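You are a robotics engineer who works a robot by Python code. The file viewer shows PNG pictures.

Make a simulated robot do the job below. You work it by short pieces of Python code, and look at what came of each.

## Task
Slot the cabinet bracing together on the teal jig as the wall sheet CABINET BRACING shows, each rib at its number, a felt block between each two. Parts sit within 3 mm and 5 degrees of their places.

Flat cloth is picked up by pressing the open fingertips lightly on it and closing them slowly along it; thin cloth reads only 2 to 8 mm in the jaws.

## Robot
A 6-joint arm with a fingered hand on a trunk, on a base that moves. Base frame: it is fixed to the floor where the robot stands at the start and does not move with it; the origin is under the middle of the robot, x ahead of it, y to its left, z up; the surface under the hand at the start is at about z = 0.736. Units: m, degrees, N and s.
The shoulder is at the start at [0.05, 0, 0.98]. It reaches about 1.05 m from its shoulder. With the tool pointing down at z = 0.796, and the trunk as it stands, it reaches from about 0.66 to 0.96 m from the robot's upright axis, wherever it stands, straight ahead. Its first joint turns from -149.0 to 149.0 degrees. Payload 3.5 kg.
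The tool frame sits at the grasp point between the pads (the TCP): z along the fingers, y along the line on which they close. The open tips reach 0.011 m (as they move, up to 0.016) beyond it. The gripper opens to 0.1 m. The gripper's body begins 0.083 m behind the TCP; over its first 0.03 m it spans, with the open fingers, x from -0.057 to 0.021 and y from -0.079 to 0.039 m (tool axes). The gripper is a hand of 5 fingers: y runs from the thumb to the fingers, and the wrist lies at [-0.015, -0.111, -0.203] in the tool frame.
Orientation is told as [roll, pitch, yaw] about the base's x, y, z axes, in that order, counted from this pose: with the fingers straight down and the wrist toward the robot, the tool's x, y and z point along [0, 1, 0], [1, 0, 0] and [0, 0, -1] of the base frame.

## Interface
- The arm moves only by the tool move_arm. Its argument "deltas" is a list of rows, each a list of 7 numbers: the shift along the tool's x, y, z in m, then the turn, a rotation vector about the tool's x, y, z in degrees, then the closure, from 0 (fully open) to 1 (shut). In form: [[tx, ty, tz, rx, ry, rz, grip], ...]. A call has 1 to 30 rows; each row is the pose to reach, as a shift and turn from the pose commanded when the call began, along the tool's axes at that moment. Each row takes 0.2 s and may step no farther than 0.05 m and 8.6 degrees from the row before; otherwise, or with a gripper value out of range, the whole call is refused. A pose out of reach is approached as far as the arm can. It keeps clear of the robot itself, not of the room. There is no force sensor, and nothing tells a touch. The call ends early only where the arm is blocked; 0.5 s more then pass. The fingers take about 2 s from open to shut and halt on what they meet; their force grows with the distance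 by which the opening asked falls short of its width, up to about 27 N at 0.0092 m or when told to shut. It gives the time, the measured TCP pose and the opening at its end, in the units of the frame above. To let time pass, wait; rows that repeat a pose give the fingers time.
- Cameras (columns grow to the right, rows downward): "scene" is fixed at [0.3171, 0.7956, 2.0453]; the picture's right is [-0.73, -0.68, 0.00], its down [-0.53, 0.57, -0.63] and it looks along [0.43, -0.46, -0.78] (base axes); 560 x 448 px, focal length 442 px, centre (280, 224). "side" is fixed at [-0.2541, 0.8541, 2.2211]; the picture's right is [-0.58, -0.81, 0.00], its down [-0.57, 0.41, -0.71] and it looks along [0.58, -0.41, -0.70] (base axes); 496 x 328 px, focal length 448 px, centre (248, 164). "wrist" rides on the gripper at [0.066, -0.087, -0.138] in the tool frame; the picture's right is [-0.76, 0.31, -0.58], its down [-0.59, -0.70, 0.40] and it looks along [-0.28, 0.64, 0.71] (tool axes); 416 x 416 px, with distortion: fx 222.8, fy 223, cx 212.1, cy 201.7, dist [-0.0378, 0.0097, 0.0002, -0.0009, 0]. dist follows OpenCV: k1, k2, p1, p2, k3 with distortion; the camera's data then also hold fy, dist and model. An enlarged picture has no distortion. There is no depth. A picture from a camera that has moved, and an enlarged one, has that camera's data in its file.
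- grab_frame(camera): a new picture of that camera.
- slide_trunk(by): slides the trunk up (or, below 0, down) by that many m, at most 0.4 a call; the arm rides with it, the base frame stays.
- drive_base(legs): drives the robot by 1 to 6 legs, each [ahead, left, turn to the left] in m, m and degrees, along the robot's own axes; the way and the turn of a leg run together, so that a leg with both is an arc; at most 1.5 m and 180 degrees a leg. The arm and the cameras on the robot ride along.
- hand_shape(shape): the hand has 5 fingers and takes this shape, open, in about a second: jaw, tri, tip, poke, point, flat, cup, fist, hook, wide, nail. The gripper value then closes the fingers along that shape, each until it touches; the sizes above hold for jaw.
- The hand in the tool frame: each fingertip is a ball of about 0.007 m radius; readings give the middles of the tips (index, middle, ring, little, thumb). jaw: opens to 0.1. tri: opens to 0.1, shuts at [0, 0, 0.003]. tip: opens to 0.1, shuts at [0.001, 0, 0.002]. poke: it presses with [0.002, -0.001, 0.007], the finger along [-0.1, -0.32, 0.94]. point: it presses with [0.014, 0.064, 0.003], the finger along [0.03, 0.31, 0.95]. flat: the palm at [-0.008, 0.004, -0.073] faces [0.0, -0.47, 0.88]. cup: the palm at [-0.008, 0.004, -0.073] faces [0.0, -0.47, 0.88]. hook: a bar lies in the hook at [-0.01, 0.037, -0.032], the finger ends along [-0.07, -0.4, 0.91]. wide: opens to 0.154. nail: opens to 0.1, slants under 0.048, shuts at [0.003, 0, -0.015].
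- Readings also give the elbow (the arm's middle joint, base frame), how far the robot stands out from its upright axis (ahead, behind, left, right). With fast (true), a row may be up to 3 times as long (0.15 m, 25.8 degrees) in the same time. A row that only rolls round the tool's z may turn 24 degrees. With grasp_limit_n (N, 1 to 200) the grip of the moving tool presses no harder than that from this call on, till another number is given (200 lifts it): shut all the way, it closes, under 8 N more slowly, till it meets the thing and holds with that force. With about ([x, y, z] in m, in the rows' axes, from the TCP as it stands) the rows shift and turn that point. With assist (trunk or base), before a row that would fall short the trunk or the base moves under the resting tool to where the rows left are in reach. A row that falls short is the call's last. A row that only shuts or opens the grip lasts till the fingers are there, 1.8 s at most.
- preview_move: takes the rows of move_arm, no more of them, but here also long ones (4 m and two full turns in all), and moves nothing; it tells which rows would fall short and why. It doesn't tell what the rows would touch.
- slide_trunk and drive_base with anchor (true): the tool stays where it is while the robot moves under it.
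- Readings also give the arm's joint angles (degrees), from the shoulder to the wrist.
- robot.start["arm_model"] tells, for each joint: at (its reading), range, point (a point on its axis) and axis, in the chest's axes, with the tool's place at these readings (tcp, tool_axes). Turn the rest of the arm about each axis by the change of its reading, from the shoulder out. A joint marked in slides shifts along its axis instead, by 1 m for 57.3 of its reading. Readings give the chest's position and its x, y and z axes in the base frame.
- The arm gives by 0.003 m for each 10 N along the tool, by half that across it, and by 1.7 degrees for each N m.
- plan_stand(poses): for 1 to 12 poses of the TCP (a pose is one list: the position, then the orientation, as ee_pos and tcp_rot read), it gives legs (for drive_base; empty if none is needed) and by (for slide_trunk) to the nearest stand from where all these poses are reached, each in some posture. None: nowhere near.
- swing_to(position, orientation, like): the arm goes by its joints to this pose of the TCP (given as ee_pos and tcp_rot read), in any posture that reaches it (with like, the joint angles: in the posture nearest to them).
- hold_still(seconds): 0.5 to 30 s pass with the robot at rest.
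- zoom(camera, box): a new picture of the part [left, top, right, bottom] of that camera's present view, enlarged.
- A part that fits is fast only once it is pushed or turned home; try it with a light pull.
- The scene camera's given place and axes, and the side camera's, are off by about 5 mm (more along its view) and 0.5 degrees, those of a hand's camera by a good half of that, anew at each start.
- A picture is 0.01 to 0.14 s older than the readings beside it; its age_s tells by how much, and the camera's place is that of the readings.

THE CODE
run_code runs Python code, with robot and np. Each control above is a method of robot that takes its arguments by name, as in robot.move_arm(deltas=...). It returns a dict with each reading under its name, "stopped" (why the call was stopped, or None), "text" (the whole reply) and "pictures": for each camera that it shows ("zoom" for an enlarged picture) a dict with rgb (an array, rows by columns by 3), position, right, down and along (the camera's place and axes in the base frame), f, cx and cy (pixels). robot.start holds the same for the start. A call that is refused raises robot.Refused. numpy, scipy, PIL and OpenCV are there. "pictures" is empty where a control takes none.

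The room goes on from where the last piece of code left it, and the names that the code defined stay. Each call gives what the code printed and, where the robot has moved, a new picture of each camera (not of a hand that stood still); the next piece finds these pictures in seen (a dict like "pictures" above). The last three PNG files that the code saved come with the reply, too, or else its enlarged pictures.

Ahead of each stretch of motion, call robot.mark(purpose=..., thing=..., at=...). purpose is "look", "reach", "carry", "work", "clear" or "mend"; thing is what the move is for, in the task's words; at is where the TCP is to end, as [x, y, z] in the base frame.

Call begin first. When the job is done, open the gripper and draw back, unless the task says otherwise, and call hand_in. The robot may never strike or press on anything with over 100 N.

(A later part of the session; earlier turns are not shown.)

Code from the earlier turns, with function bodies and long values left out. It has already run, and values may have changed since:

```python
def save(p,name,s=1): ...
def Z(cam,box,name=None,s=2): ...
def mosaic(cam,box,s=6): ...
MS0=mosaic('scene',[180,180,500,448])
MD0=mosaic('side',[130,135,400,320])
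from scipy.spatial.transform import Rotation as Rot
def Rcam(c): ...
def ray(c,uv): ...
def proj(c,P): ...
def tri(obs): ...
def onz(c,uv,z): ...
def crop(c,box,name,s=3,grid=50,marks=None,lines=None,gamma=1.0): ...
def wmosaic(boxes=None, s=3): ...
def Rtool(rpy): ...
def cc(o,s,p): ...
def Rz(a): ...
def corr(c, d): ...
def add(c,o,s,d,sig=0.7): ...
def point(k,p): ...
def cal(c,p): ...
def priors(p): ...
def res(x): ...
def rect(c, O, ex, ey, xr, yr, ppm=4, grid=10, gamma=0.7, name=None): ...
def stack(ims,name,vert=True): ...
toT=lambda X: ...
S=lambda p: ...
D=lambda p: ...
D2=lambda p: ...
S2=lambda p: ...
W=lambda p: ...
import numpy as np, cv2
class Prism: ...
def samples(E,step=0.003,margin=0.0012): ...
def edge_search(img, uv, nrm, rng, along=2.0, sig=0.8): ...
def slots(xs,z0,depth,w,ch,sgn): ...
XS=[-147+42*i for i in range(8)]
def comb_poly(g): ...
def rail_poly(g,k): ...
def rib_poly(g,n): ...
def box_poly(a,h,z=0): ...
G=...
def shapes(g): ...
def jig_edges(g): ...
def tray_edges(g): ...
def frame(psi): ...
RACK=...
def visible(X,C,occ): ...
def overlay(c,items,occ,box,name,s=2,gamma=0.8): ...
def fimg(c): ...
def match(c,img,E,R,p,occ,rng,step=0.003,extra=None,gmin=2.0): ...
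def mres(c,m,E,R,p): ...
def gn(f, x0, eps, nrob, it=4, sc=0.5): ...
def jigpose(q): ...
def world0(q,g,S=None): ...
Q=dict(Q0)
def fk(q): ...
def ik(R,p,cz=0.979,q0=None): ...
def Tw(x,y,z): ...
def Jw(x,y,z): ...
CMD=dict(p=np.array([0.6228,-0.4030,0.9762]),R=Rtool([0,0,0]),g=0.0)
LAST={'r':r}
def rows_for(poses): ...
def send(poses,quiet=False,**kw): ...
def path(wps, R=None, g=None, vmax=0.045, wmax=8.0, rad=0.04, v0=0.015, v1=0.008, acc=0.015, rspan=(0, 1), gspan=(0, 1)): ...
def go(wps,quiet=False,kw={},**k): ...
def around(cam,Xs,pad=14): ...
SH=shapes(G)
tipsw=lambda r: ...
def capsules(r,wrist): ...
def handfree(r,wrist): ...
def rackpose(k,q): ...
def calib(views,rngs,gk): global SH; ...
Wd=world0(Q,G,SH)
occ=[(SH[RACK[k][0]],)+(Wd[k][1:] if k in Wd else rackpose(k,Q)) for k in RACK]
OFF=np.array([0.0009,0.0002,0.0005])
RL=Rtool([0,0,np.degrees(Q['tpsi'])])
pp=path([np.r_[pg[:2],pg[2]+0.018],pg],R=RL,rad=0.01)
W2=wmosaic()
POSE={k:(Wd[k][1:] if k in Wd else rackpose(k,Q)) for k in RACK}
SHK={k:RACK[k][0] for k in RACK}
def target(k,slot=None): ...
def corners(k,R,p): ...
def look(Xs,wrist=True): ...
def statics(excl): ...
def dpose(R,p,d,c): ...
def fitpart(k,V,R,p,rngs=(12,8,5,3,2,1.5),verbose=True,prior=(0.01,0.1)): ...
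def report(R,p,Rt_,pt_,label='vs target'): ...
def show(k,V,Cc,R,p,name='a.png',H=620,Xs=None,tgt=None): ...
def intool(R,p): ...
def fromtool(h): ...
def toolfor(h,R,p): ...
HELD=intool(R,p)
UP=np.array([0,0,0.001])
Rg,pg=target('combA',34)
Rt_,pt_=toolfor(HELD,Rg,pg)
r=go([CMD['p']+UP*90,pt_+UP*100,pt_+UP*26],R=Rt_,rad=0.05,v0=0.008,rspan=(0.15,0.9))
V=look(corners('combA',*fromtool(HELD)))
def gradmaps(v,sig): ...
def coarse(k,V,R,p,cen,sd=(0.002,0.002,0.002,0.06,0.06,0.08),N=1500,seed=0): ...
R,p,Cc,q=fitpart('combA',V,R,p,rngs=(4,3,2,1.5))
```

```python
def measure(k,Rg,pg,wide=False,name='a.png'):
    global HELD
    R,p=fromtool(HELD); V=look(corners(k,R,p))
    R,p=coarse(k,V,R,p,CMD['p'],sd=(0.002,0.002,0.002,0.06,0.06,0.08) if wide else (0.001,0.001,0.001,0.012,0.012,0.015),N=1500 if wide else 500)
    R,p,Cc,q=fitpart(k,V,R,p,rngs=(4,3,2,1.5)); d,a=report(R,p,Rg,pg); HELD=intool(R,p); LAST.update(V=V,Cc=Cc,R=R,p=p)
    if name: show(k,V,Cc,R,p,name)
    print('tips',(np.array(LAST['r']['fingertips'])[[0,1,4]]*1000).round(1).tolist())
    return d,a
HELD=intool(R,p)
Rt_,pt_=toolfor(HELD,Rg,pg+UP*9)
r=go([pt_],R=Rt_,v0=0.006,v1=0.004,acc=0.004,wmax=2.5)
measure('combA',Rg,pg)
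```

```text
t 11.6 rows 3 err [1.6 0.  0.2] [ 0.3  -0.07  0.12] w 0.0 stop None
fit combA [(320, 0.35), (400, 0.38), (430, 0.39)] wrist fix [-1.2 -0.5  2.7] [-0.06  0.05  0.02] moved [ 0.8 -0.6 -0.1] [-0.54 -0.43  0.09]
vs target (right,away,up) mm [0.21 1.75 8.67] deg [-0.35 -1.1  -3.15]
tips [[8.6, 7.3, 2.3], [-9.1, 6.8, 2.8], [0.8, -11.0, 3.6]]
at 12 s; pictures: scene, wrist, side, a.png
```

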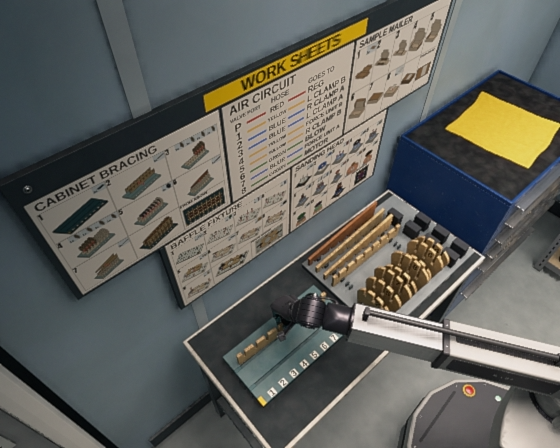

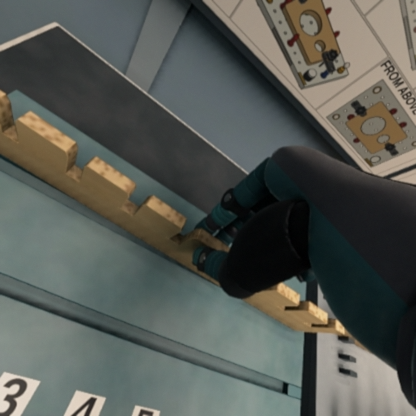

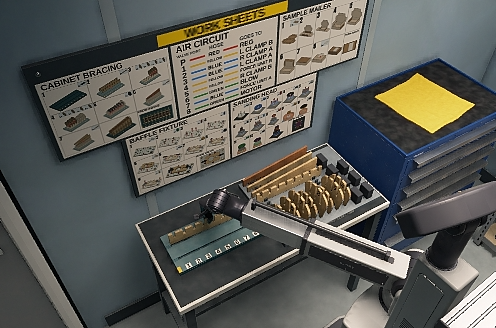

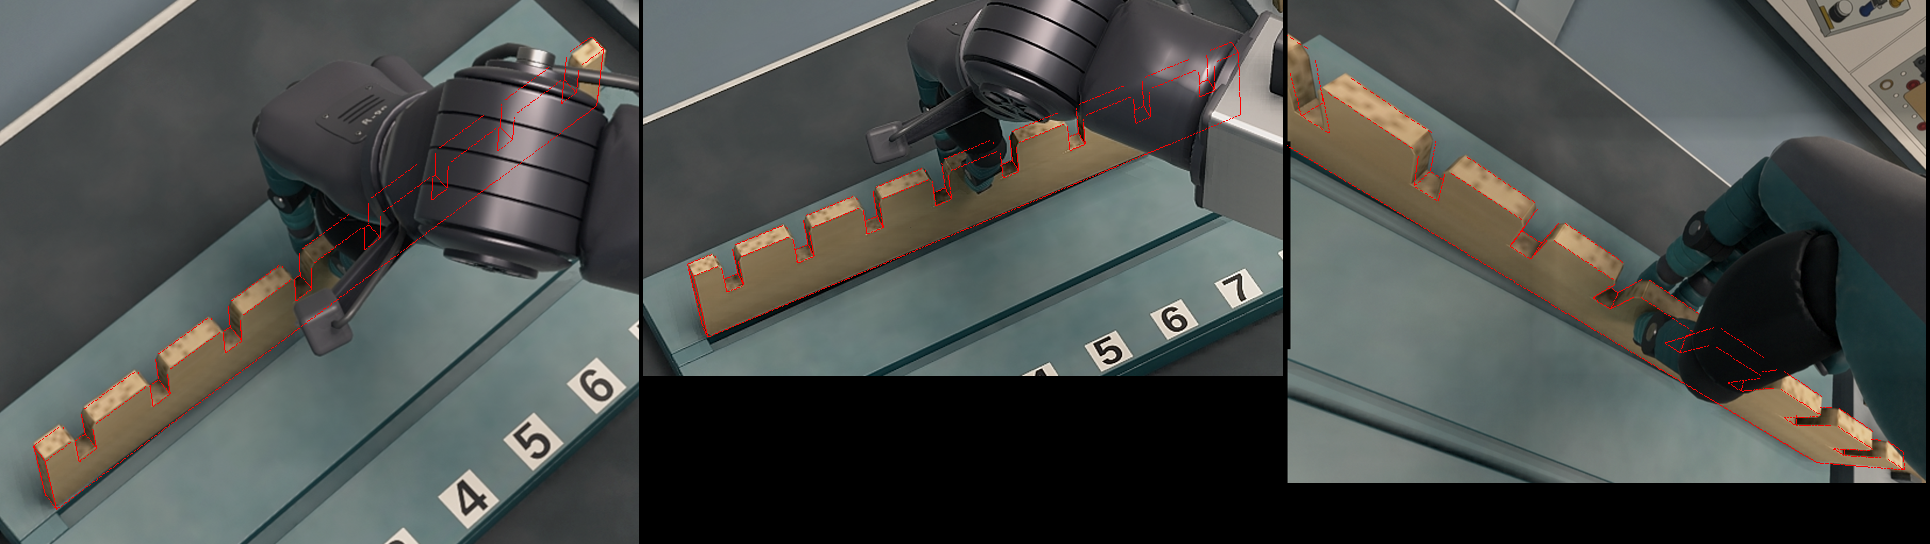

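```python
for i in range(2):
    measure('combA',Rg,pg,name='a.png' if i else None)
rr=robot.grab_frame(camera='wrist'); print({k:v for k,v in rr.items() if k!='pictures'})
```

```text
fit combA [(310, 0.37), (395, 0.38), (432, 0.38)] wrist fix [-1.3 -0.5  2.7] [-0.06  0.04  0.02] moved [ 1.7 -0.6 -2.2] [-0.22 -0.06  0.15]
vs target (right,away,up) mm [0.13 1.64 8.97] deg [-0.34 -1.11 -3.12]
tips [[8.6, 7.3, 2.3], [-9.1, 6.8, 2.8], [0.8, -11.0, 3.6]]
fit combA [(309, 0.36), (393, 0.38), (429, 0.37)] wrist fix [-1.3 -0.5  2.7] [-0.06  0.04  0.02] moved [ 1.7 -0.6 -2.3] [-0.07 -0.15  0.2 ]
vs target (right,away,up) mm [0.11 1.64 8.97] deg [-0.32 -1.09 -3.11]
tips [[8.6, 7.3, 2.3], [-9.1, 6.8, 2.8], [0.8, -11.0, 3.6]]
{'stopped': None, 'text': 'taken', 'taken': ''}
at 12 s; pictures: a.png
```

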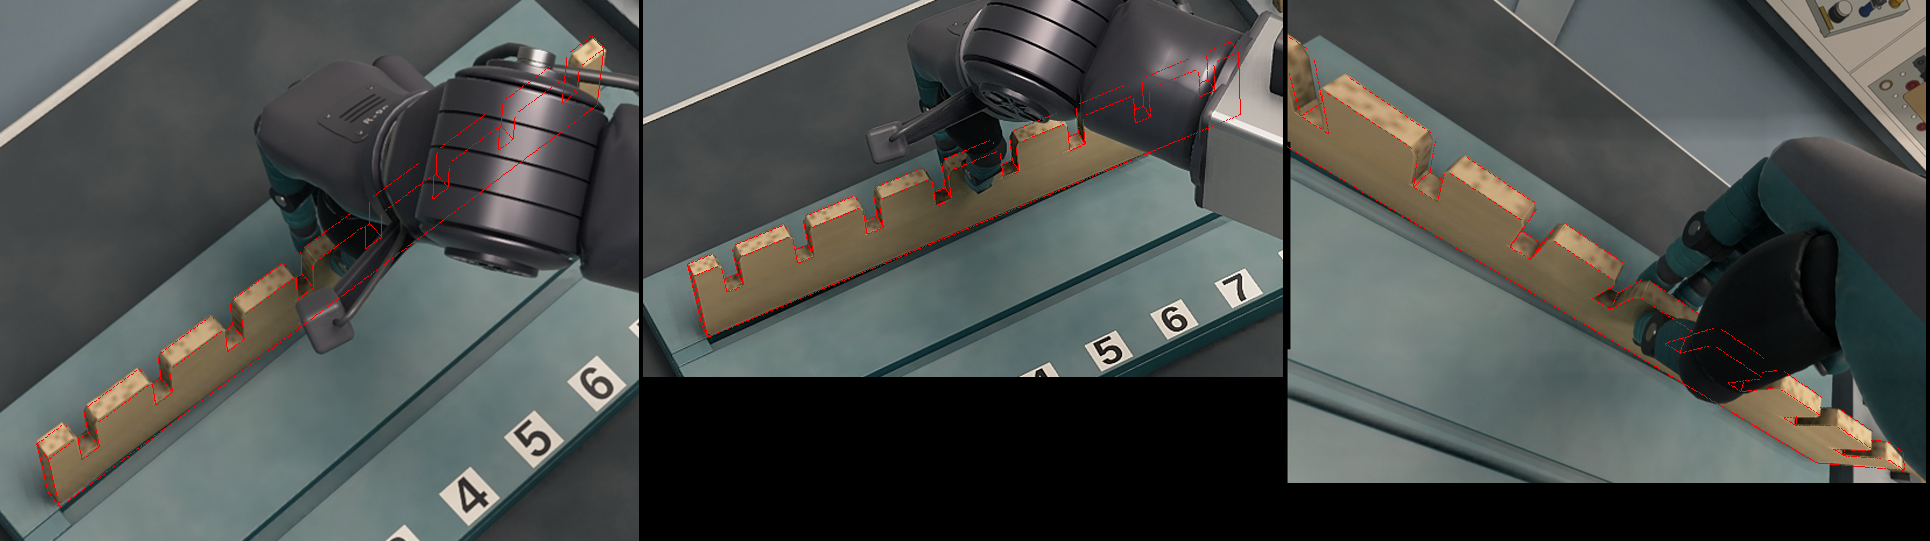

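```python
V=LAST['V']
for v in V:
    R1,p1,_,_=fitpart('combA',[v],LAST['R'],LAST['p'],rngs=(4,3,2,1.5),prior=(0.0005,0.003)); report(R1,p1,Rg,pg,v['cam'])
print(LAST['r']['text'])
z=robot.zoom(camera='wrist',box=[170,190,270,290])['pictures']['zoom']; print(z['age_s'])
c=dict(LAST['Cc'][2]); c['rgb']=V[2]['rgb']
occ=[(SH[SHK[j]],)+tuple(POSE[j]) for j in POSE if j!='combA']+[(SH['comb'],LAST['R'],LAST['p'])]
im=overlay(c,[(jig_edges(G),)+jigpose(Q)+((255,0,0),)],occ,[0,200,1100,1320],None,0.85)
stack([crop(z,[0,0,416,416],None,2,0,gamma=0.6),im],'a.png',False)
print([robot.zoom(camera=c_,box=[170,190,270,290])['pictures']['zoom']['age_s'] for c_ in ('scene','side')])
```

```text
fit combA [(319, 0.22)] wrist fix [0. 0. 0.] [0. 0. 0.] moved [ 0.  -0.1  0.1] [ 0.14 -0.23 -0.24]
scene (right,away,up) mm [0.14 1.77 9.03] deg [-0.11 -0.93 -3.36]
fit combA [(397, 0.19)] wrist fix [0. 0. 0.] [0. 0. 0.] moved [ 0.1 -0.2  0.1] [ 0.   -0.12  0.21]
side (right,away,up) mm [0.25 1.83 9.11] deg [-0.2  -1.08 -2.9 ]
fit combA [(450, 0.52)] wrist fix [-0.8 -0.2  0.7] [-0.01  0.02 -0.04] moved [-1.3  0.2  1.1] [ 0.2  -0.06 -0.1 ]
wrist (right,away,up) mm [-0.04  0.35 10.11] deg [-0.29 -0.88 -3.21]
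clock: 11.6
ee_pos: [0.7383, 0.3397, 0.8132]
tcp_rot: [-0.3, 2.9, -9.6]
gripper_width: 0.0
shape: tri
fingertips: [[0.0086, 0.0073, 0.0023], [-0.0091, 0.0068, 0.0028], [-0.0233, -0.02, -0.055], [-0.0324, -0.0182, -0.0629], [0.0008, -0.011, 0.0036]]
joint angles: [-30.2, 93.5, 0.0, 11.5, -23.0, -68.0, 43.5]
elbow: [0.5497, 0.292, 1.0099]
joints allow a turn about the tool's z of: [70.0, -100.0]
trunk travel left (down, up): [-0.475, 0.235]
robot x, y, heading: [-0.0005, 0.002, -0.4]
stands out: [0.783, 0.312, 0.442, 0.31]
chest position: [-0.0006, 0.0017, 0.9799]
chest axes: [[1.0, 0.0, 0.0005], [0.0, 1.0, -0.0014], [-0.0005, 0.0014, 1.0]]
0.024
[0.018, 0.031]
at 12 s; pictures: a.png
```

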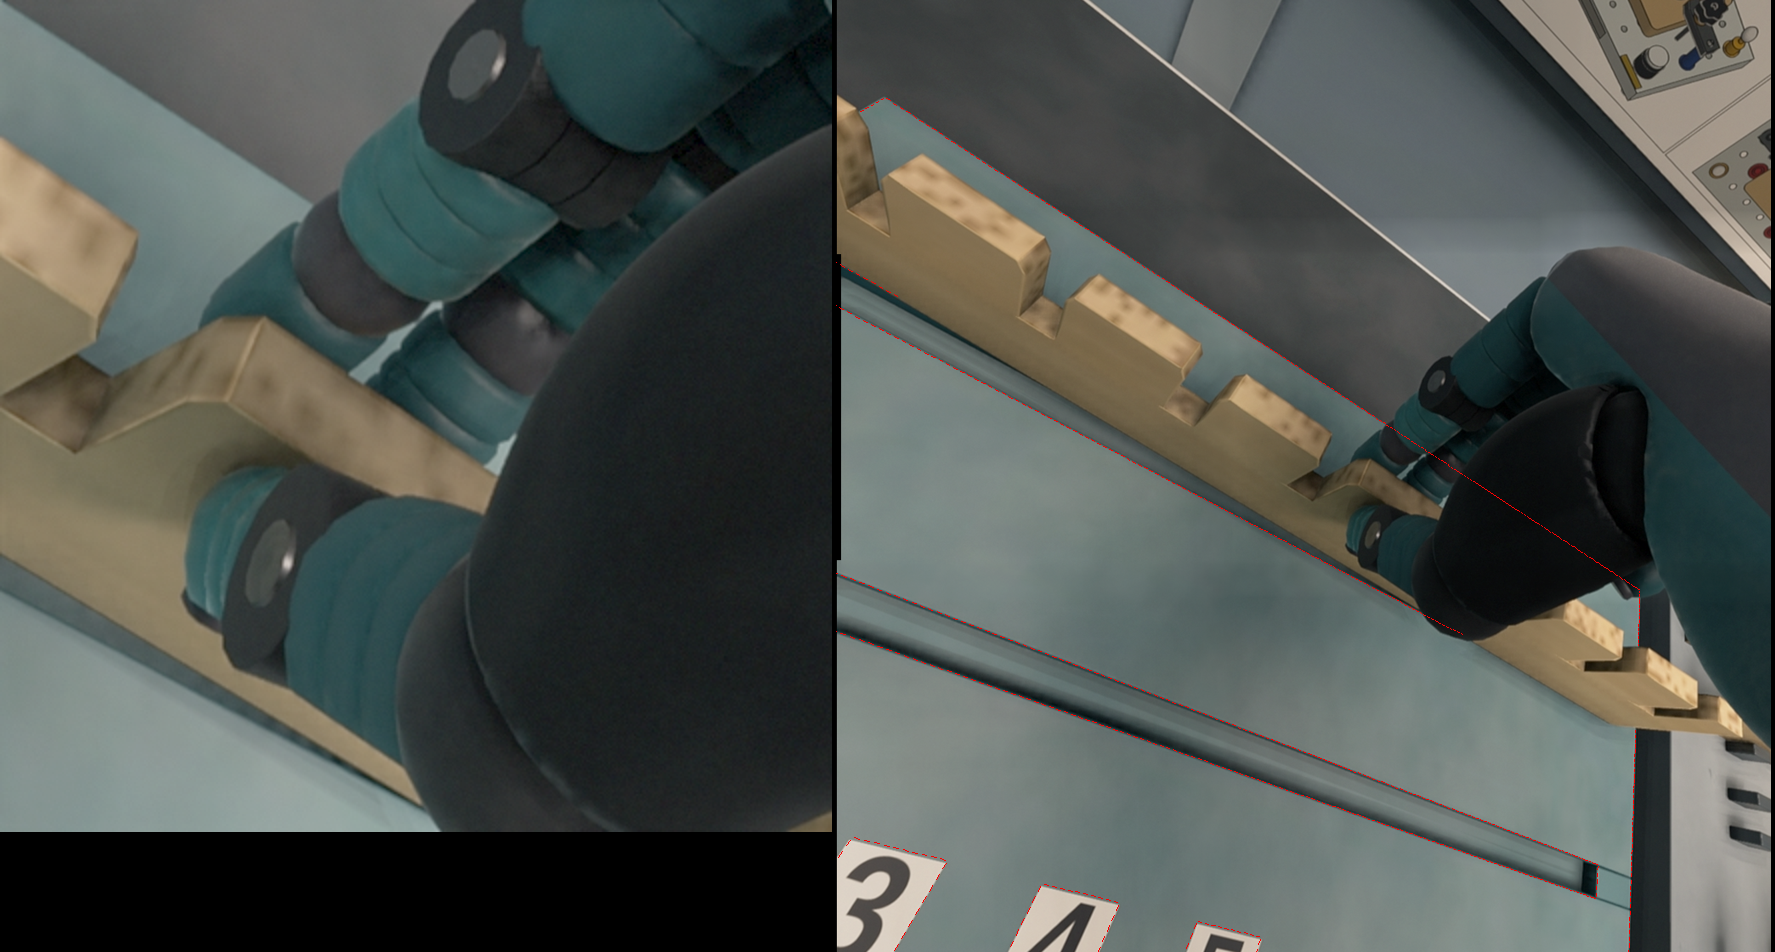

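```python
pp=[(CMD['p']+UP*2,CMD['R'],1.0)]+[(CMD['p']+UP*4,CMD['R'],1.0)]*6
r=send(pp)
def percam(k,Rg,pg):
    for v in LAST['V']:
        R1,p1,_,q=fitpart(k,[v],LAST['R'],LAST['p'],rngs=(4,3,2,1.5),prior=(0.0003,0.003),verbose=False); report(R1,p1,Rg,pg,v['cam']+str(q))
measure('combA',Rg,pg,wide=True); percam('combA',Rg,pg)
```

```text
t 13.2 rows 7 err [0.4 1.4 0.6] [ 0.2  -0.05  0.12] w 0.0027 stop None
fit combA [(324, 0.21), (403, 0.15), (598, 0.4)] wrist fix [-1.4 -0.8  0.8] [-0.02  0.12 -0.02] moved [ 0.1  0.6 -0.3] [ 0.43 -0.53  0.31]
vs target (right,away,up) mm [-3.08  0.6  14.06] deg [ -0.83   0.11 -12.72]
tips [[6.7, 8.2, 1.6], [-7.0, 5.7, 2.8], [2.9, -11.7, 1.9]]
scene[(324, 0.15)] (right,away,up) mm [-3.06  0.68 14.08] deg [ -0.81   0.1  -12.73]
side[(405, 0.14)] (right,away,up) mm [-2.96  0.6  14.09] deg [ -0.91  -0.02 -12.73]
wrist[(600, 0.36)] (right,away,up) mm [-3.08  0.54 14.05] deg [ -0.75   0.2  -12.68]
at 13 s; pictures: scene, wrist, side, a.png
```

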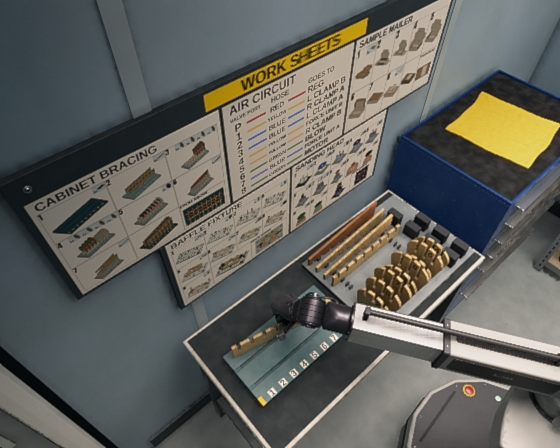

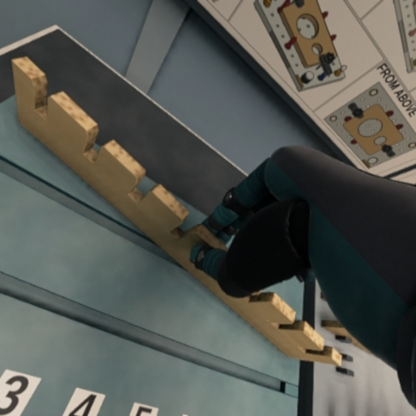

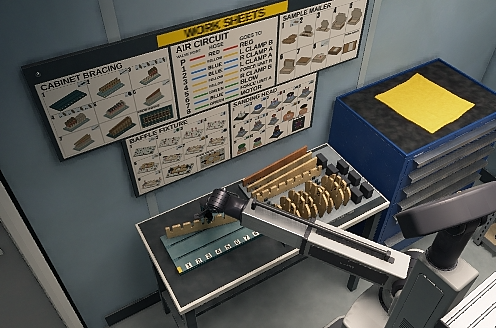

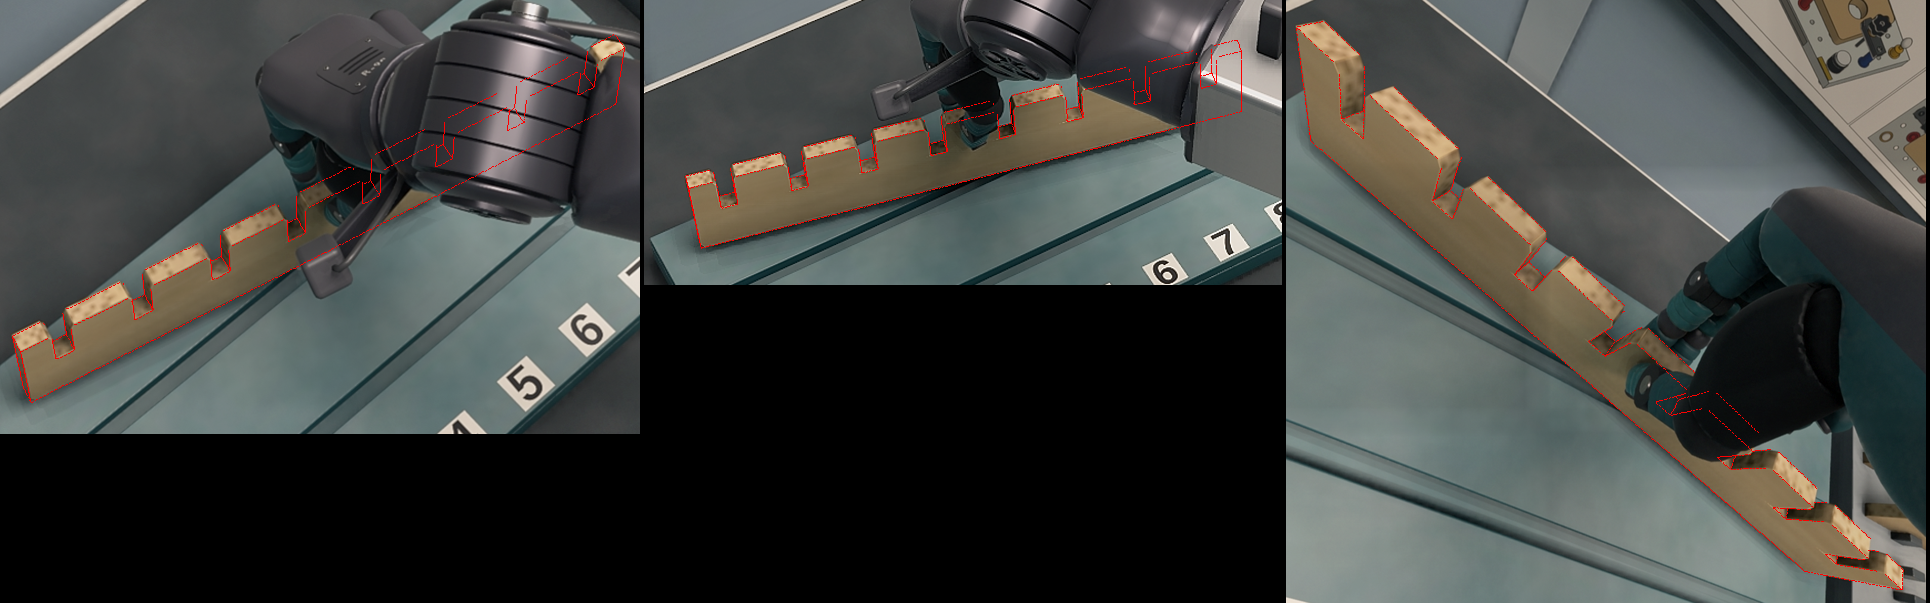

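```python
Rsq=Rz(Q['jpsi'])@Rtool([0,2.6,0])
pp=path([CMD['p']+[0,0,0.0005]],R=Rsq,wmax=1.3); pp+= [pp[-1]]*4
r=send(pp,grasp_limit_n=10)
measure('combA',Rg,pg,wide=True); percam('combA',Rg,pg)
```

```text
t 15.5 rows 11 err [1.7 0.9 0.7] [-0.01 -0.1  -0.05] w 0.0042 stop None
fit combA [(324, 0.17), (399, 0.11), (468, 0.31)] wrist fix [-1.3 -1.3  2.2] [-0.06  0.06  0.15] moved [ 1.5  0.2 -1. ] [ 0.51 -0.33  0.52]
vs target (right,away,up) mm [-2.34  0.1  14.35] deg [-2.28  1.77  2.41]
tips [[8.0, 7.2, 2.2], [-9.6, 8.0, 3.7], [0.6, -11.0, 2.9]]
scene[(323, 0.14)] (right,away,up) mm [-2.24  0.11 14.34] deg [-2.3   1.74  2.37]
side[(399, 0.1)] (right,away,up) mm [-2.38  0.12 14.35] deg [-2.29  1.76  2.42]
wrist[(392, 0.22)] (right,away,up) mm [-1.8  -0.77 14.38] deg [-2.68  1.88  2.59]
at 16 s; pictures: scene, wrist, side, a.png
```

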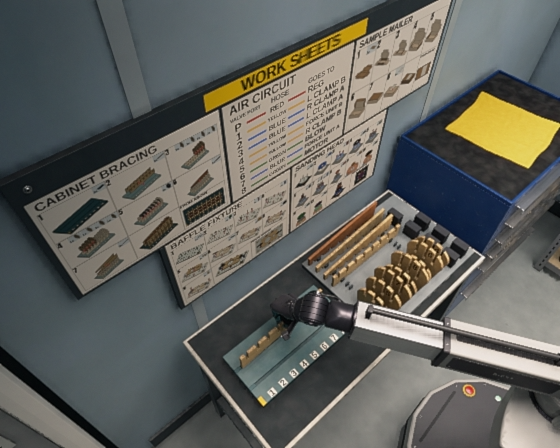

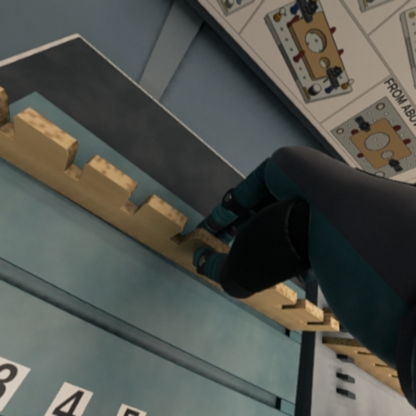

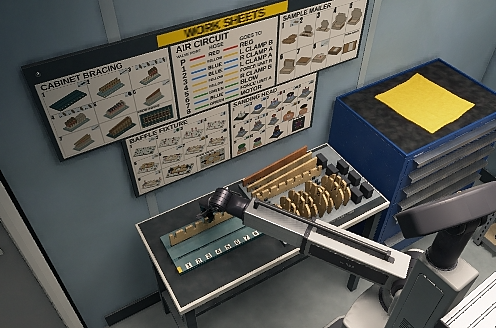

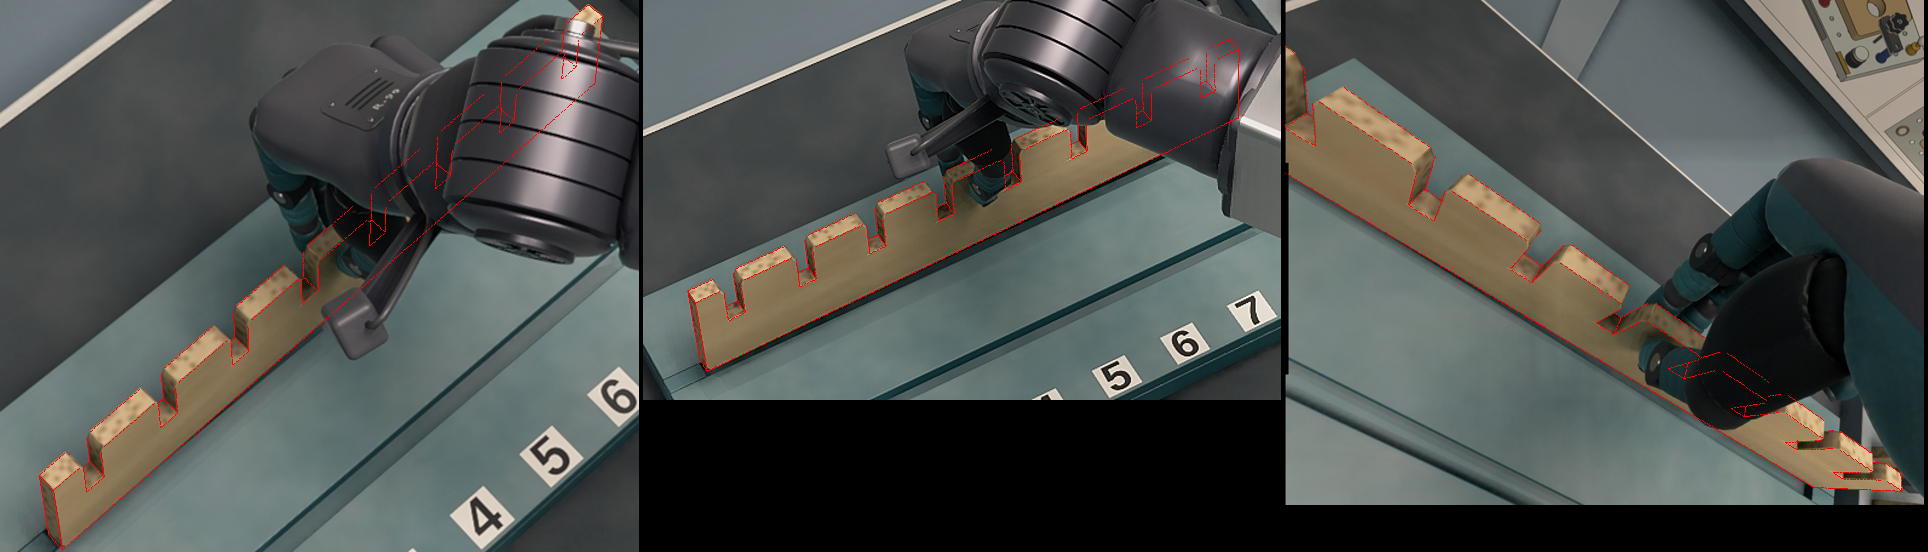

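```python
def jig_edges(g):
    E=[]
    def rc(x0,x1,y0,y1,z=0): 
        q=[(x0,y0,z),(x1,y0,z),(x1,y1,z),(x0,y1,z)]; E.extend([(q[i],q[(i+1)%4]) for i in range(4)])
    rc(-g['jL']/2,g['jL']/2,-g['jW']/2+g['jo'],g['jW']/2+g['jo'],g['oz'])
    for x in XS: rc(x-g['lw']/2,x+g['lw']/2,-83-g['lw']/2+g['lb'],-83+g['lw']/2+g['lb'],g['lz'])
    for y in (-34,34):
        E.append(((-g['gl']/2,y+g['gw']/2,0),(g['gl']/2,y+g['gw']/2,0))); E.append(((-g['gl']/2,y-g['gw']/2,0),(g['gl']/2,y-g['gw']/2,0)))
        E.append(((g['gl']/2,y-g['gw']/2,0),(g['gl']/2,y+g['gw']/2,0)));E.append(((-g['gl']/2,y-g['gw']/2,0),(-g['gl']/2,y+g['gw']/2,0)))
    return np.array(E,float)*1e-3
G.update(jL=380.,jW=190.,jo=0.,oz=0.,lw=20.,lz=0.)
V=LAST['V']; c=dict(LAST['Cc'][2]); c['rgb']=V[2]['rgb']; F,jp=jigpose(Q)
ims=[rect(cc_,jp,F[:,0],F[:,1],(120,200),(-50,50),ppm=6,gamma=0.6) for cc_ in (cal(MS0,Q),cal(MD0,Q),c)]
ims2=[rect(cc_,jp,F[:,0],F[:,1],(-80,0),(-100,-20),ppm=6,gamma=0.6) for cc_ in (cal(MS0,Q),cal(MD0,Q),c)]
stack([stack(ims,'a.png',False),stack(ims2,'a.png',False)],'a.png')
```

```text
at 16 s; pictures: a.png
```

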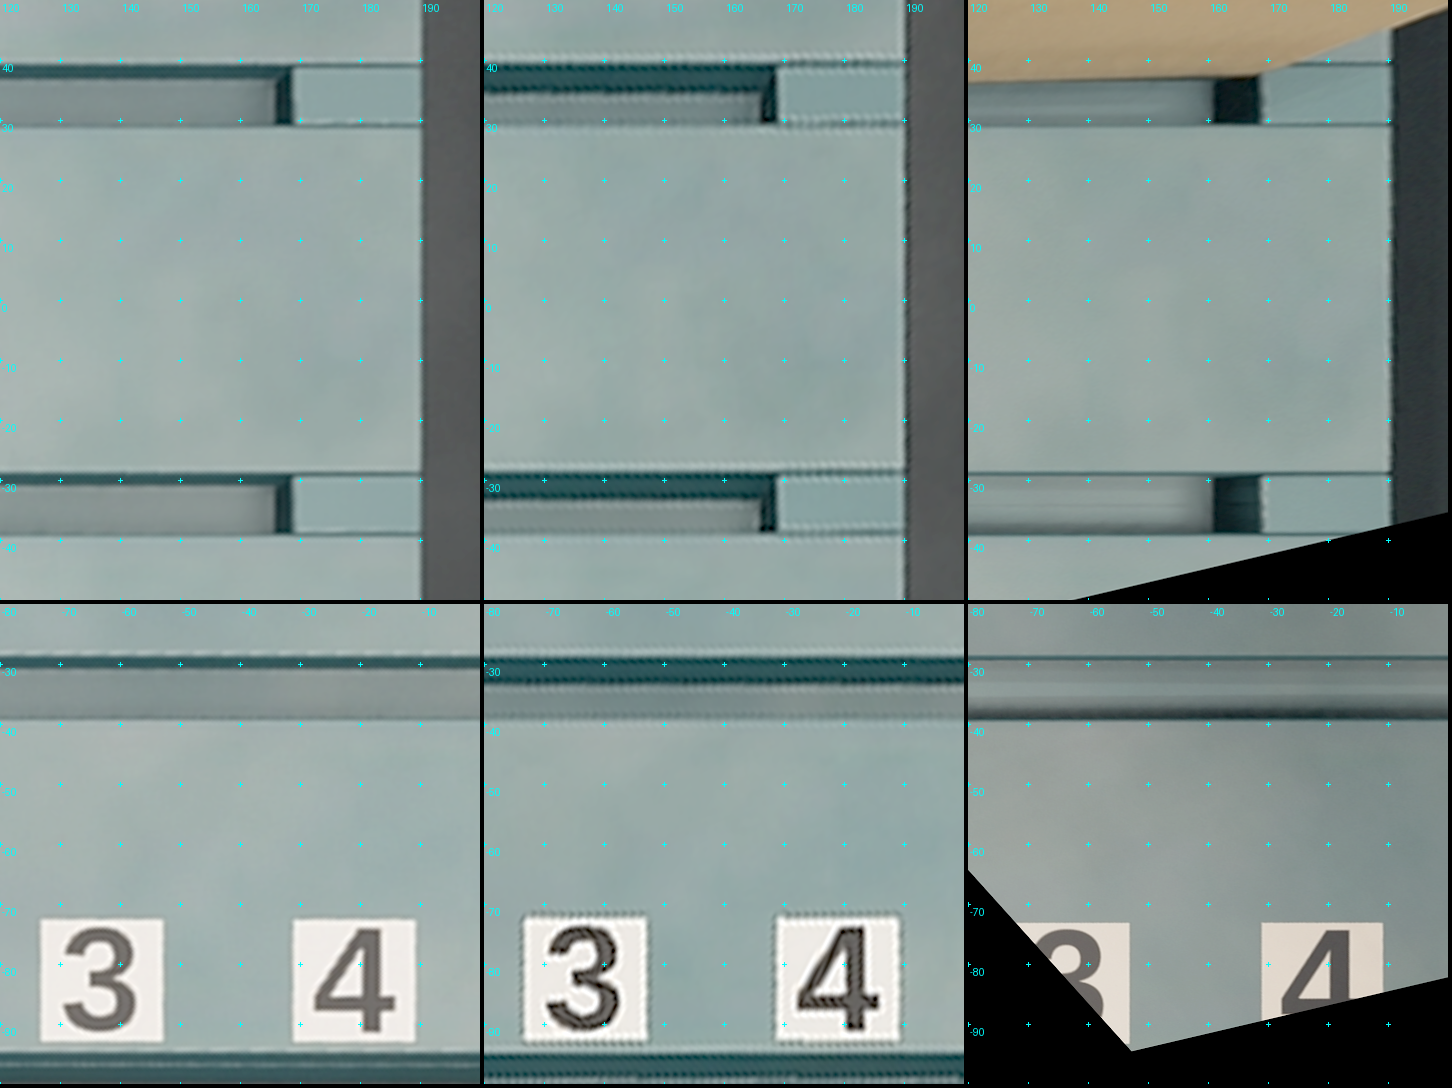

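```python
G['gd']=6.5; G['gw']=10.2; G['gl']=337.6
k='combA'; R,p=LAST['R'],LAST['p']; pr=SH['comb']; jk=['jx','jy','jz','jpsi']; gk2=['jL','jW','jo','oz','lw','lz','lb','gw','gl']; dw=np.zeros(6)
VV=[MS0,MD0]+V
for rng in (4,2,1.5):
    occ=[(SH[SHK[j]],)+tuple(POSE[j]) for j in POSE if j!=k]+[(pr,R,p)]
    C=[cal(v,Q) for v in VV]; Cc=C[:4]+[corr(C[4],dw)]; M=[]
    for i,v in enumerate(VV):
        hf=handfree(v['r'],i==4); s=1.6 if i==4 else 1
        m=match(Cc[i],fimg(v),jig_edges(G),*jigpose(Q),occ[:-1] if i<2 else occ,rng*s,step=0.002,extra=hf)
        if m: M.append((i,'j',m))
        if i>=2: M.append((i,'c',match(Cc[i],fimg(v),pr.E,R,p,occ,rng*s,step=0.001,extra=hf)))
    nr=sum(len(m['I']) for _,_,m in M)
    def f(x):
        q=dict(Q); q.update(zip(jk,x[:4])); g=dict(G); g.update(zip(gk2,x[4:13])); R2,p2=dpose(R,p,x[13:19],p); Cx=C[:4]+[corr(C[4],x[19:])]; E=jig_edges(g)
        return np.concatenate([mres(Cx[i],m,*((E,)+jigpose(q) if t=='j' else (pr.E,R2,p2))) for i,t,m in M]+[x[19:22]/0.001,x[22:]/0.002])
    x,res_,cov=gn(f,np.r_[[Q[a] for a in jk],[G[a] for a in gk2],np.zeros(6),dw],np.r_[[1e-5]*4,[0.01]*9,[1e-5]*12],nr)
    Q.update(zip(jk,x[:4])); G.update(zip(gk2,x[4:13])); R,p=dpose(R,p,x[13:19],p); dw=x[19:]
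    print(x[:4],dict(zip(gk2,x[4:13].round(2))),(dw*1000).round(1),np.median(abs(res_[:nr])))
Rg,pg=target('combA',34); report(R,p,Rg,pg); LAST.update(R=R,p=p); percam('combA',Rg,pg); HELD=intool(R,p)
```

```text
[ 0.7007  0.3421  0.7584 -0.0866] {'jL': np.float64(380.04), 'jW': np.float64(189.77), 'jo': np.float64(0.01), 'oz': np.float64(0.37), 'lw': np.float64(20.31), 'lz': np.float64(0.77), 'lb': np.float64(0.05), 'gw': np.float64(10.68), 'gl': np.float64(338.11)} [-1.  -2.3 -0.9  6.  -5.3  5.2] 0.14473032886487058
[ 0.7007  0.342   0.7585 -0.0866] {'jL': np.float64(380.04), 'jW': np.float64(189.79), 'jo': np.float64(0.06), 'oz': np.float64(0.27), 'lw': np.float64(20.3), 'lz': np.float64(0.71), 'lb': np.float64(0.08), 'gw': np.float64(10.7), 'gl': np.float64(338.09)} [-1.5 -2.7 -0.5  6.8 -6.2  5.4] 0.11957109629738133
[ 0.7006  0.342   0.7586 -0.0867] {'jL': np.float64(380.04), 'jW': np.float64(189.78), 'jo': np.float64(0.12), 'oz': np.float64(0.11), 'lw': np.float64(20.29), 'lz': np.float64(0.57), 'lb': np.float64(0.14), 'gw': np.float64(10.71), 'gl': np.float64(338.06)} [-1.5 -1.9  1.1  2.3 -2.6  4.2] 0.11204220601030576
vs target (right,away,up) mm [-2.43  0.13 14.71] deg [-2.45  1.91  2.51]
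scene[(323, 0.13)] (right,away,up) mm [-2.3   0.19 14.7 ] deg [-2.34  1.86  2.43]
side[(400, 0.12)] (right,away,up) mm [-2.41  0.18 14.72] deg [-2.37  1.85  2.52]
wrist[(392, 0.23)] (right,away,up) mm [-1.93 -0.61 14.61] deg [-2.78  2.    2.67]
at 16 s; pictures: none, as the robot has not moved
```

```python
import inspect
WPRI=[0.0015,0.004]
def fitpart(k,V,R,p,rngs=(12,8,5,3,2,1.5),verbose=True,prior=(0.01,0.1)):
    pr=SH[SHK[k]]; St=statics([k]); occ0=[(SH[SHK[j]],)+tuple(POSE[j]) for j in POSE if j!=k]
    C=[cal(v,Q) for v in V]; HF=[handfree(v['r'],v['cam']=='wrist') for v in V]; dw=np.zeros(6); iw=[i for i,v in enumerate(V) if v['cam']=='wrist']
    tot=np.zeros(6)
    for it,rng in enumerate(rngs):
        occ=occ0+[(pr,R,p)]; cen=p+R@np.array([0,0,pr.hi[1]/2000]); Cc=[corr(c,dw) if i in iw else c for i,c in enumerate(C)]
        M=[match(c,fimg(v),pr.E,R,p,occ,rng*(1.8 if i in iw else 1),step=0.002,extra=hf) for i,(c,v,hf) in enumerate(zip(Cc,V,HF))]
        MSt=[]
        for i in iw:
            for j,(E,Rj,pj) in St.items():
                m=match(Cc[i],fimg(V[i]),E,Rj,pj,occ,min(rng,4)*1.8,extra=HF[i])
                if m: MSt.append((i,j,m))
        nr=sum(len(m['I']) for m in M if m)+sum(len(m['I']) for _,_,m in MSt)
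        def f(x):
            R2,p2=dpose(R,p,x[:6],cen); Cx=[corr(c,x[6:]) if i in iw else c for i,c in enumerate(C)]
            o=[mres(c,m,pr.E,R2,p2)*(0.7 if i in iw else 1) for i,(c,m) in enumerate(zip(Cx,M)) if m]+[mres(Cx[i],m,*St[j])*0.7 for i,j,m in MSt]
            return np.concatenate(o+[x[6:9]/WPRI[0],x[9:]/WPRI[1],(tot+x[:6])[:3]/prior[0],(tot+x[:6])[3:]/prior[1]])
        x,res_,cov=gn(f,np.r_[np.zeros(6),dw],np.full(12,1e-5),nr,sc=max(0.4,rng/4))
        R,p=dpose(R,p,x[:6],cen); dw=x[6:]; tot+=x[:6]
    Cc=[corr(c,dw) if i in iw else c for i,c in enumerate(C)]
    q=[(len(m['I']),round(float(np.median(np.abs(mres(c,m,pr.E,R,p)))),2)) if m else None for c,m in zip(Cc,M)]
    if verbose: print('fit',k,q,'wfix',(dw[:3]*1000).round(1),np.degrees(dw[3:]).round(2))
    return R,p,Cc,q
def measure(k,Rg,pg,wide=False,name='a.png'):
    global HELD
    R,p=fromtool(HELD); V=look(corners(k,R,p))
    R,p=coarse(k,V,R,p,CMD['p'],sd=(0.002,0.002,0.002,0.06,0.06,0.08) if wide else (0.001,0.001,0.001,0.015,0.015,0.02),N=1500 if wide else 600)
    R,p,Cc,q=fitpart(k,V,R,p,rngs=(5,4,3,2.5,2,1.5,1.5)); d,a=report(R,p,Rg,pg); HELD=intool(R,p); LAST.update(V=V,Cc=Cc,R=R,p=p)
    if name: show(k,V,Cc,R,p,name,H=480)
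    print('tips',(np.array(LAST['r']['fingertips'])[[0,1,4]]*1000).round(1).tolist())
    return d,a
def align(Rg,pg,h,**k):
    Rt_,pt_=toolfor(HELD,Rg,pg+UP*h); a=dict(v0=0.004,v1=0.002,acc=0.003,wmax=1.0); a.update(k); return go([pt_],R=Rt_,**a)
align(Rg,pg,6.5+3.5); measure('combA',Rg,pg)
```

```text
t 17.2 rows 7 err [ 0.7 -0.1 -0.6] [-0.01  0.3   0.3 ] w 0.0046 stop None
fit combA [(343, 0.18), (352, 0.12), (492, 0.29)] wfix [-0.9 -0.2  1.9] [-0.01 -0.08  0.02]
vs target (right,away,up) mm [ 1.03 -0.87  9.73] deg [ 0.09 -0.82 -1.18]
tips [[7.9, 7.8, 1.7], [-9.2, 8.4, 2.1], [0.6, -11.0, 2.9]]
at 17 s; pictures: scene, wrist, side, a.png
```

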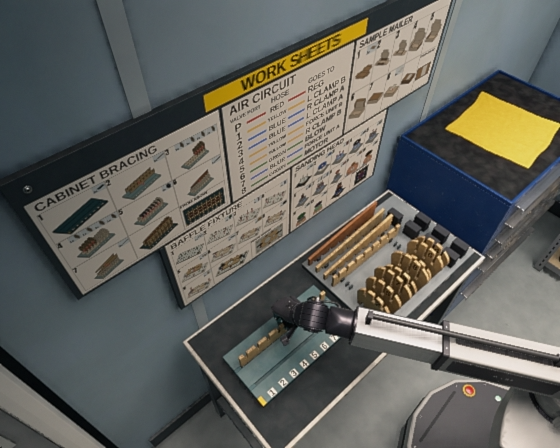

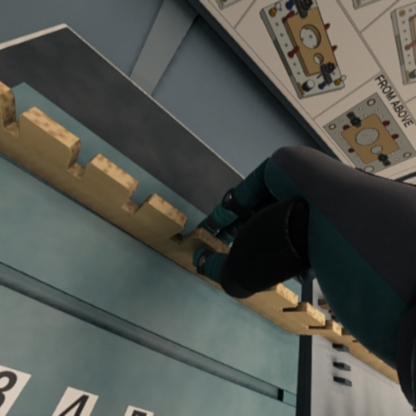

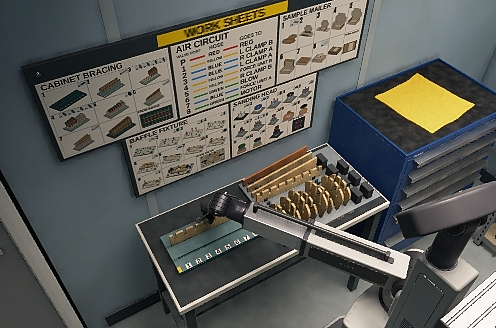

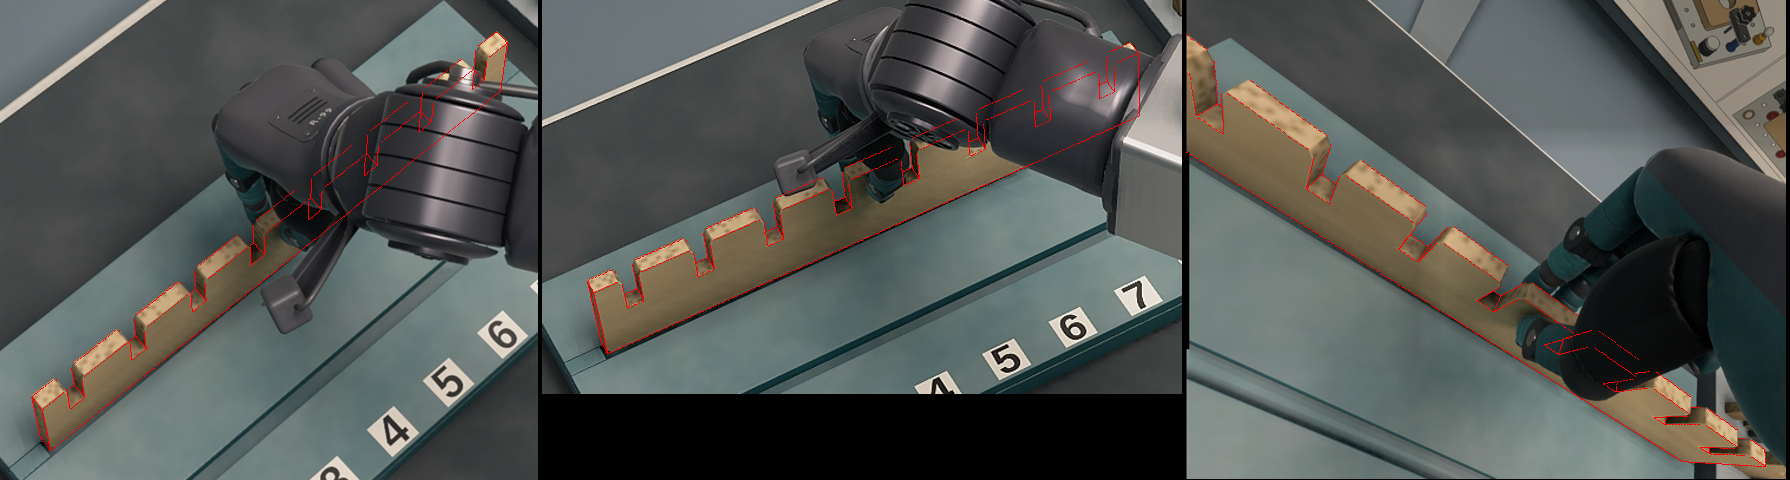

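```python
F=jigpose(Q)[0]
def tilted(Rg,pg,deg,d):
    return Rot.from_rotvec(F@np.radians(deg)).as_matrix()@Rg, pg+F@np.array(d)*1e-3
def putat(R,p,**k):
    Rt_,pt_=toolfor(HELD,R,p); a=dict(v0=0.003,v1=0.002,acc=0.002,wmax=0.5); a.update(k); return path([pt_],R=Rt_,**a)
def chain(*steps):
    # steps: functions giving paths from the commanded pose; joined into one call
    sv=dict(CMD); out=[]
    for s in steps:
        pp=s(); out+=pp; CMD['p'],CMD['R'],CMD['g']=pp[-1]
    CMD.update(sv); return out
pp=chain(lambda:putat(*tilted(Rg,pg,[0,-1.0,0],[0.9,0,10.2])),lambda:putat(*tilted(Rg,pg,[0,-1.0,0],[0.9,0,7.6]),v0=0.0015,v1=0.0015,vmax=0.0015))
send(pp); measure('combA',Rg,pg)
```

```text
t 18.8 rows 6 err [ 1.4 -0.7  0.3] [-0.17 -0.08 -0.08] w 0.0046 stop None
fit combA [(349, 0.2), (348, 0.13), (488, 0.26)] wfix [-2.   0.1  1. ] [-0.09 -0.08  0.07]
vs target (right,away,up) mm [0.58 0.92 8.74] deg [ 0.4  -0.53 -0.33]
tips [[7.9, 7.8, 1.7], [-9.2, 8.4, 2.1], [0.6, -11.0, 2.9]]
at 19 s; pictures: scene, wrist, side, a.png
```

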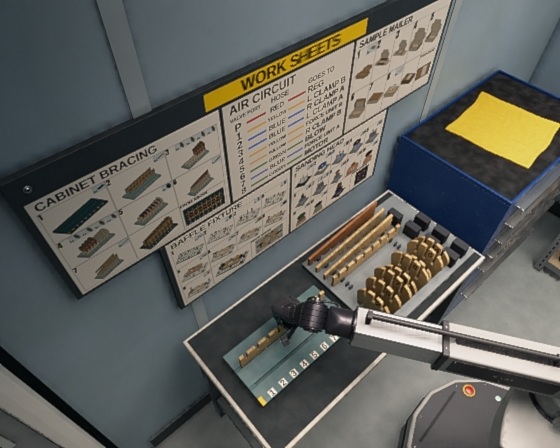

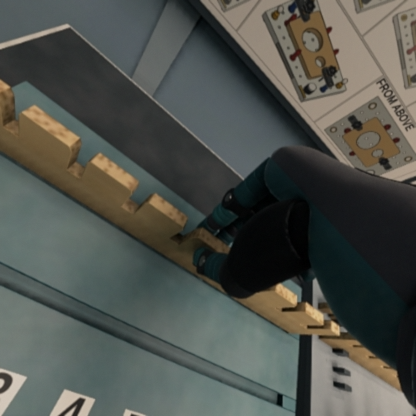

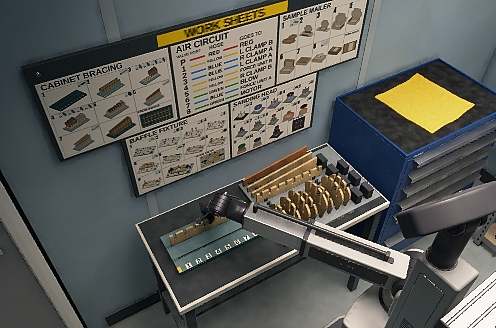

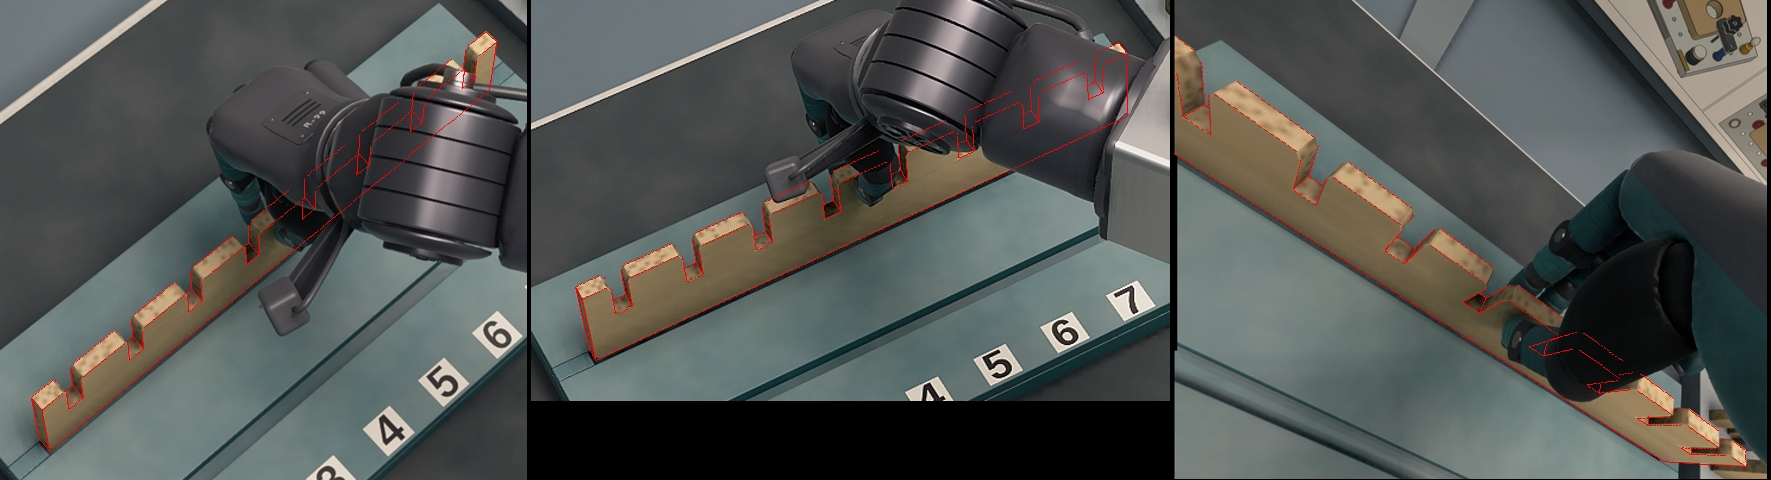

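```python
def nudge(d,deg,about=None,**k):
    # move the held part by d (mm, jig axes), turned by deg about a point (default: its origin)
    c=LAST['p'] if about is None else about; dR=Rot.from_rotvec(F@np.radians(deg)).as_matrix()
    a=dict(v0=0.002,v1=0.0015,acc=0.002,wmax=0.4); a.update(k)
    return path([c+dR@(CMD['p']-c)+F@np.array(d)*1e-3],R=dR@CMD['R'],**a)
send(nudge([0,-1.1,-0.3],[0,0,0.55])); measure('combA',Rg,pg)
```

```text
t 19.3 rows 2 err [1.2 0.2 0.4] [-0.17 -0.09 -0.13] w 0.0046 stop None
fit combA [(350, 0.23), (324, 0.2), (497, 0.33)] wfix [-1.5 -0.4  0.4] [-0.07 -0.07 -0.01]
vs target (right,away,up) mm [ 1.52 -0.25  7.88] deg [ 0.49 -1.91 -0.03]
tips [[7.9, 7.8, 1.7], [-9.2, 8.4, 2.1], [0.6, -11.0, 2.9]]
at 19 s; pictures: scene, wrist, side, a.png
```

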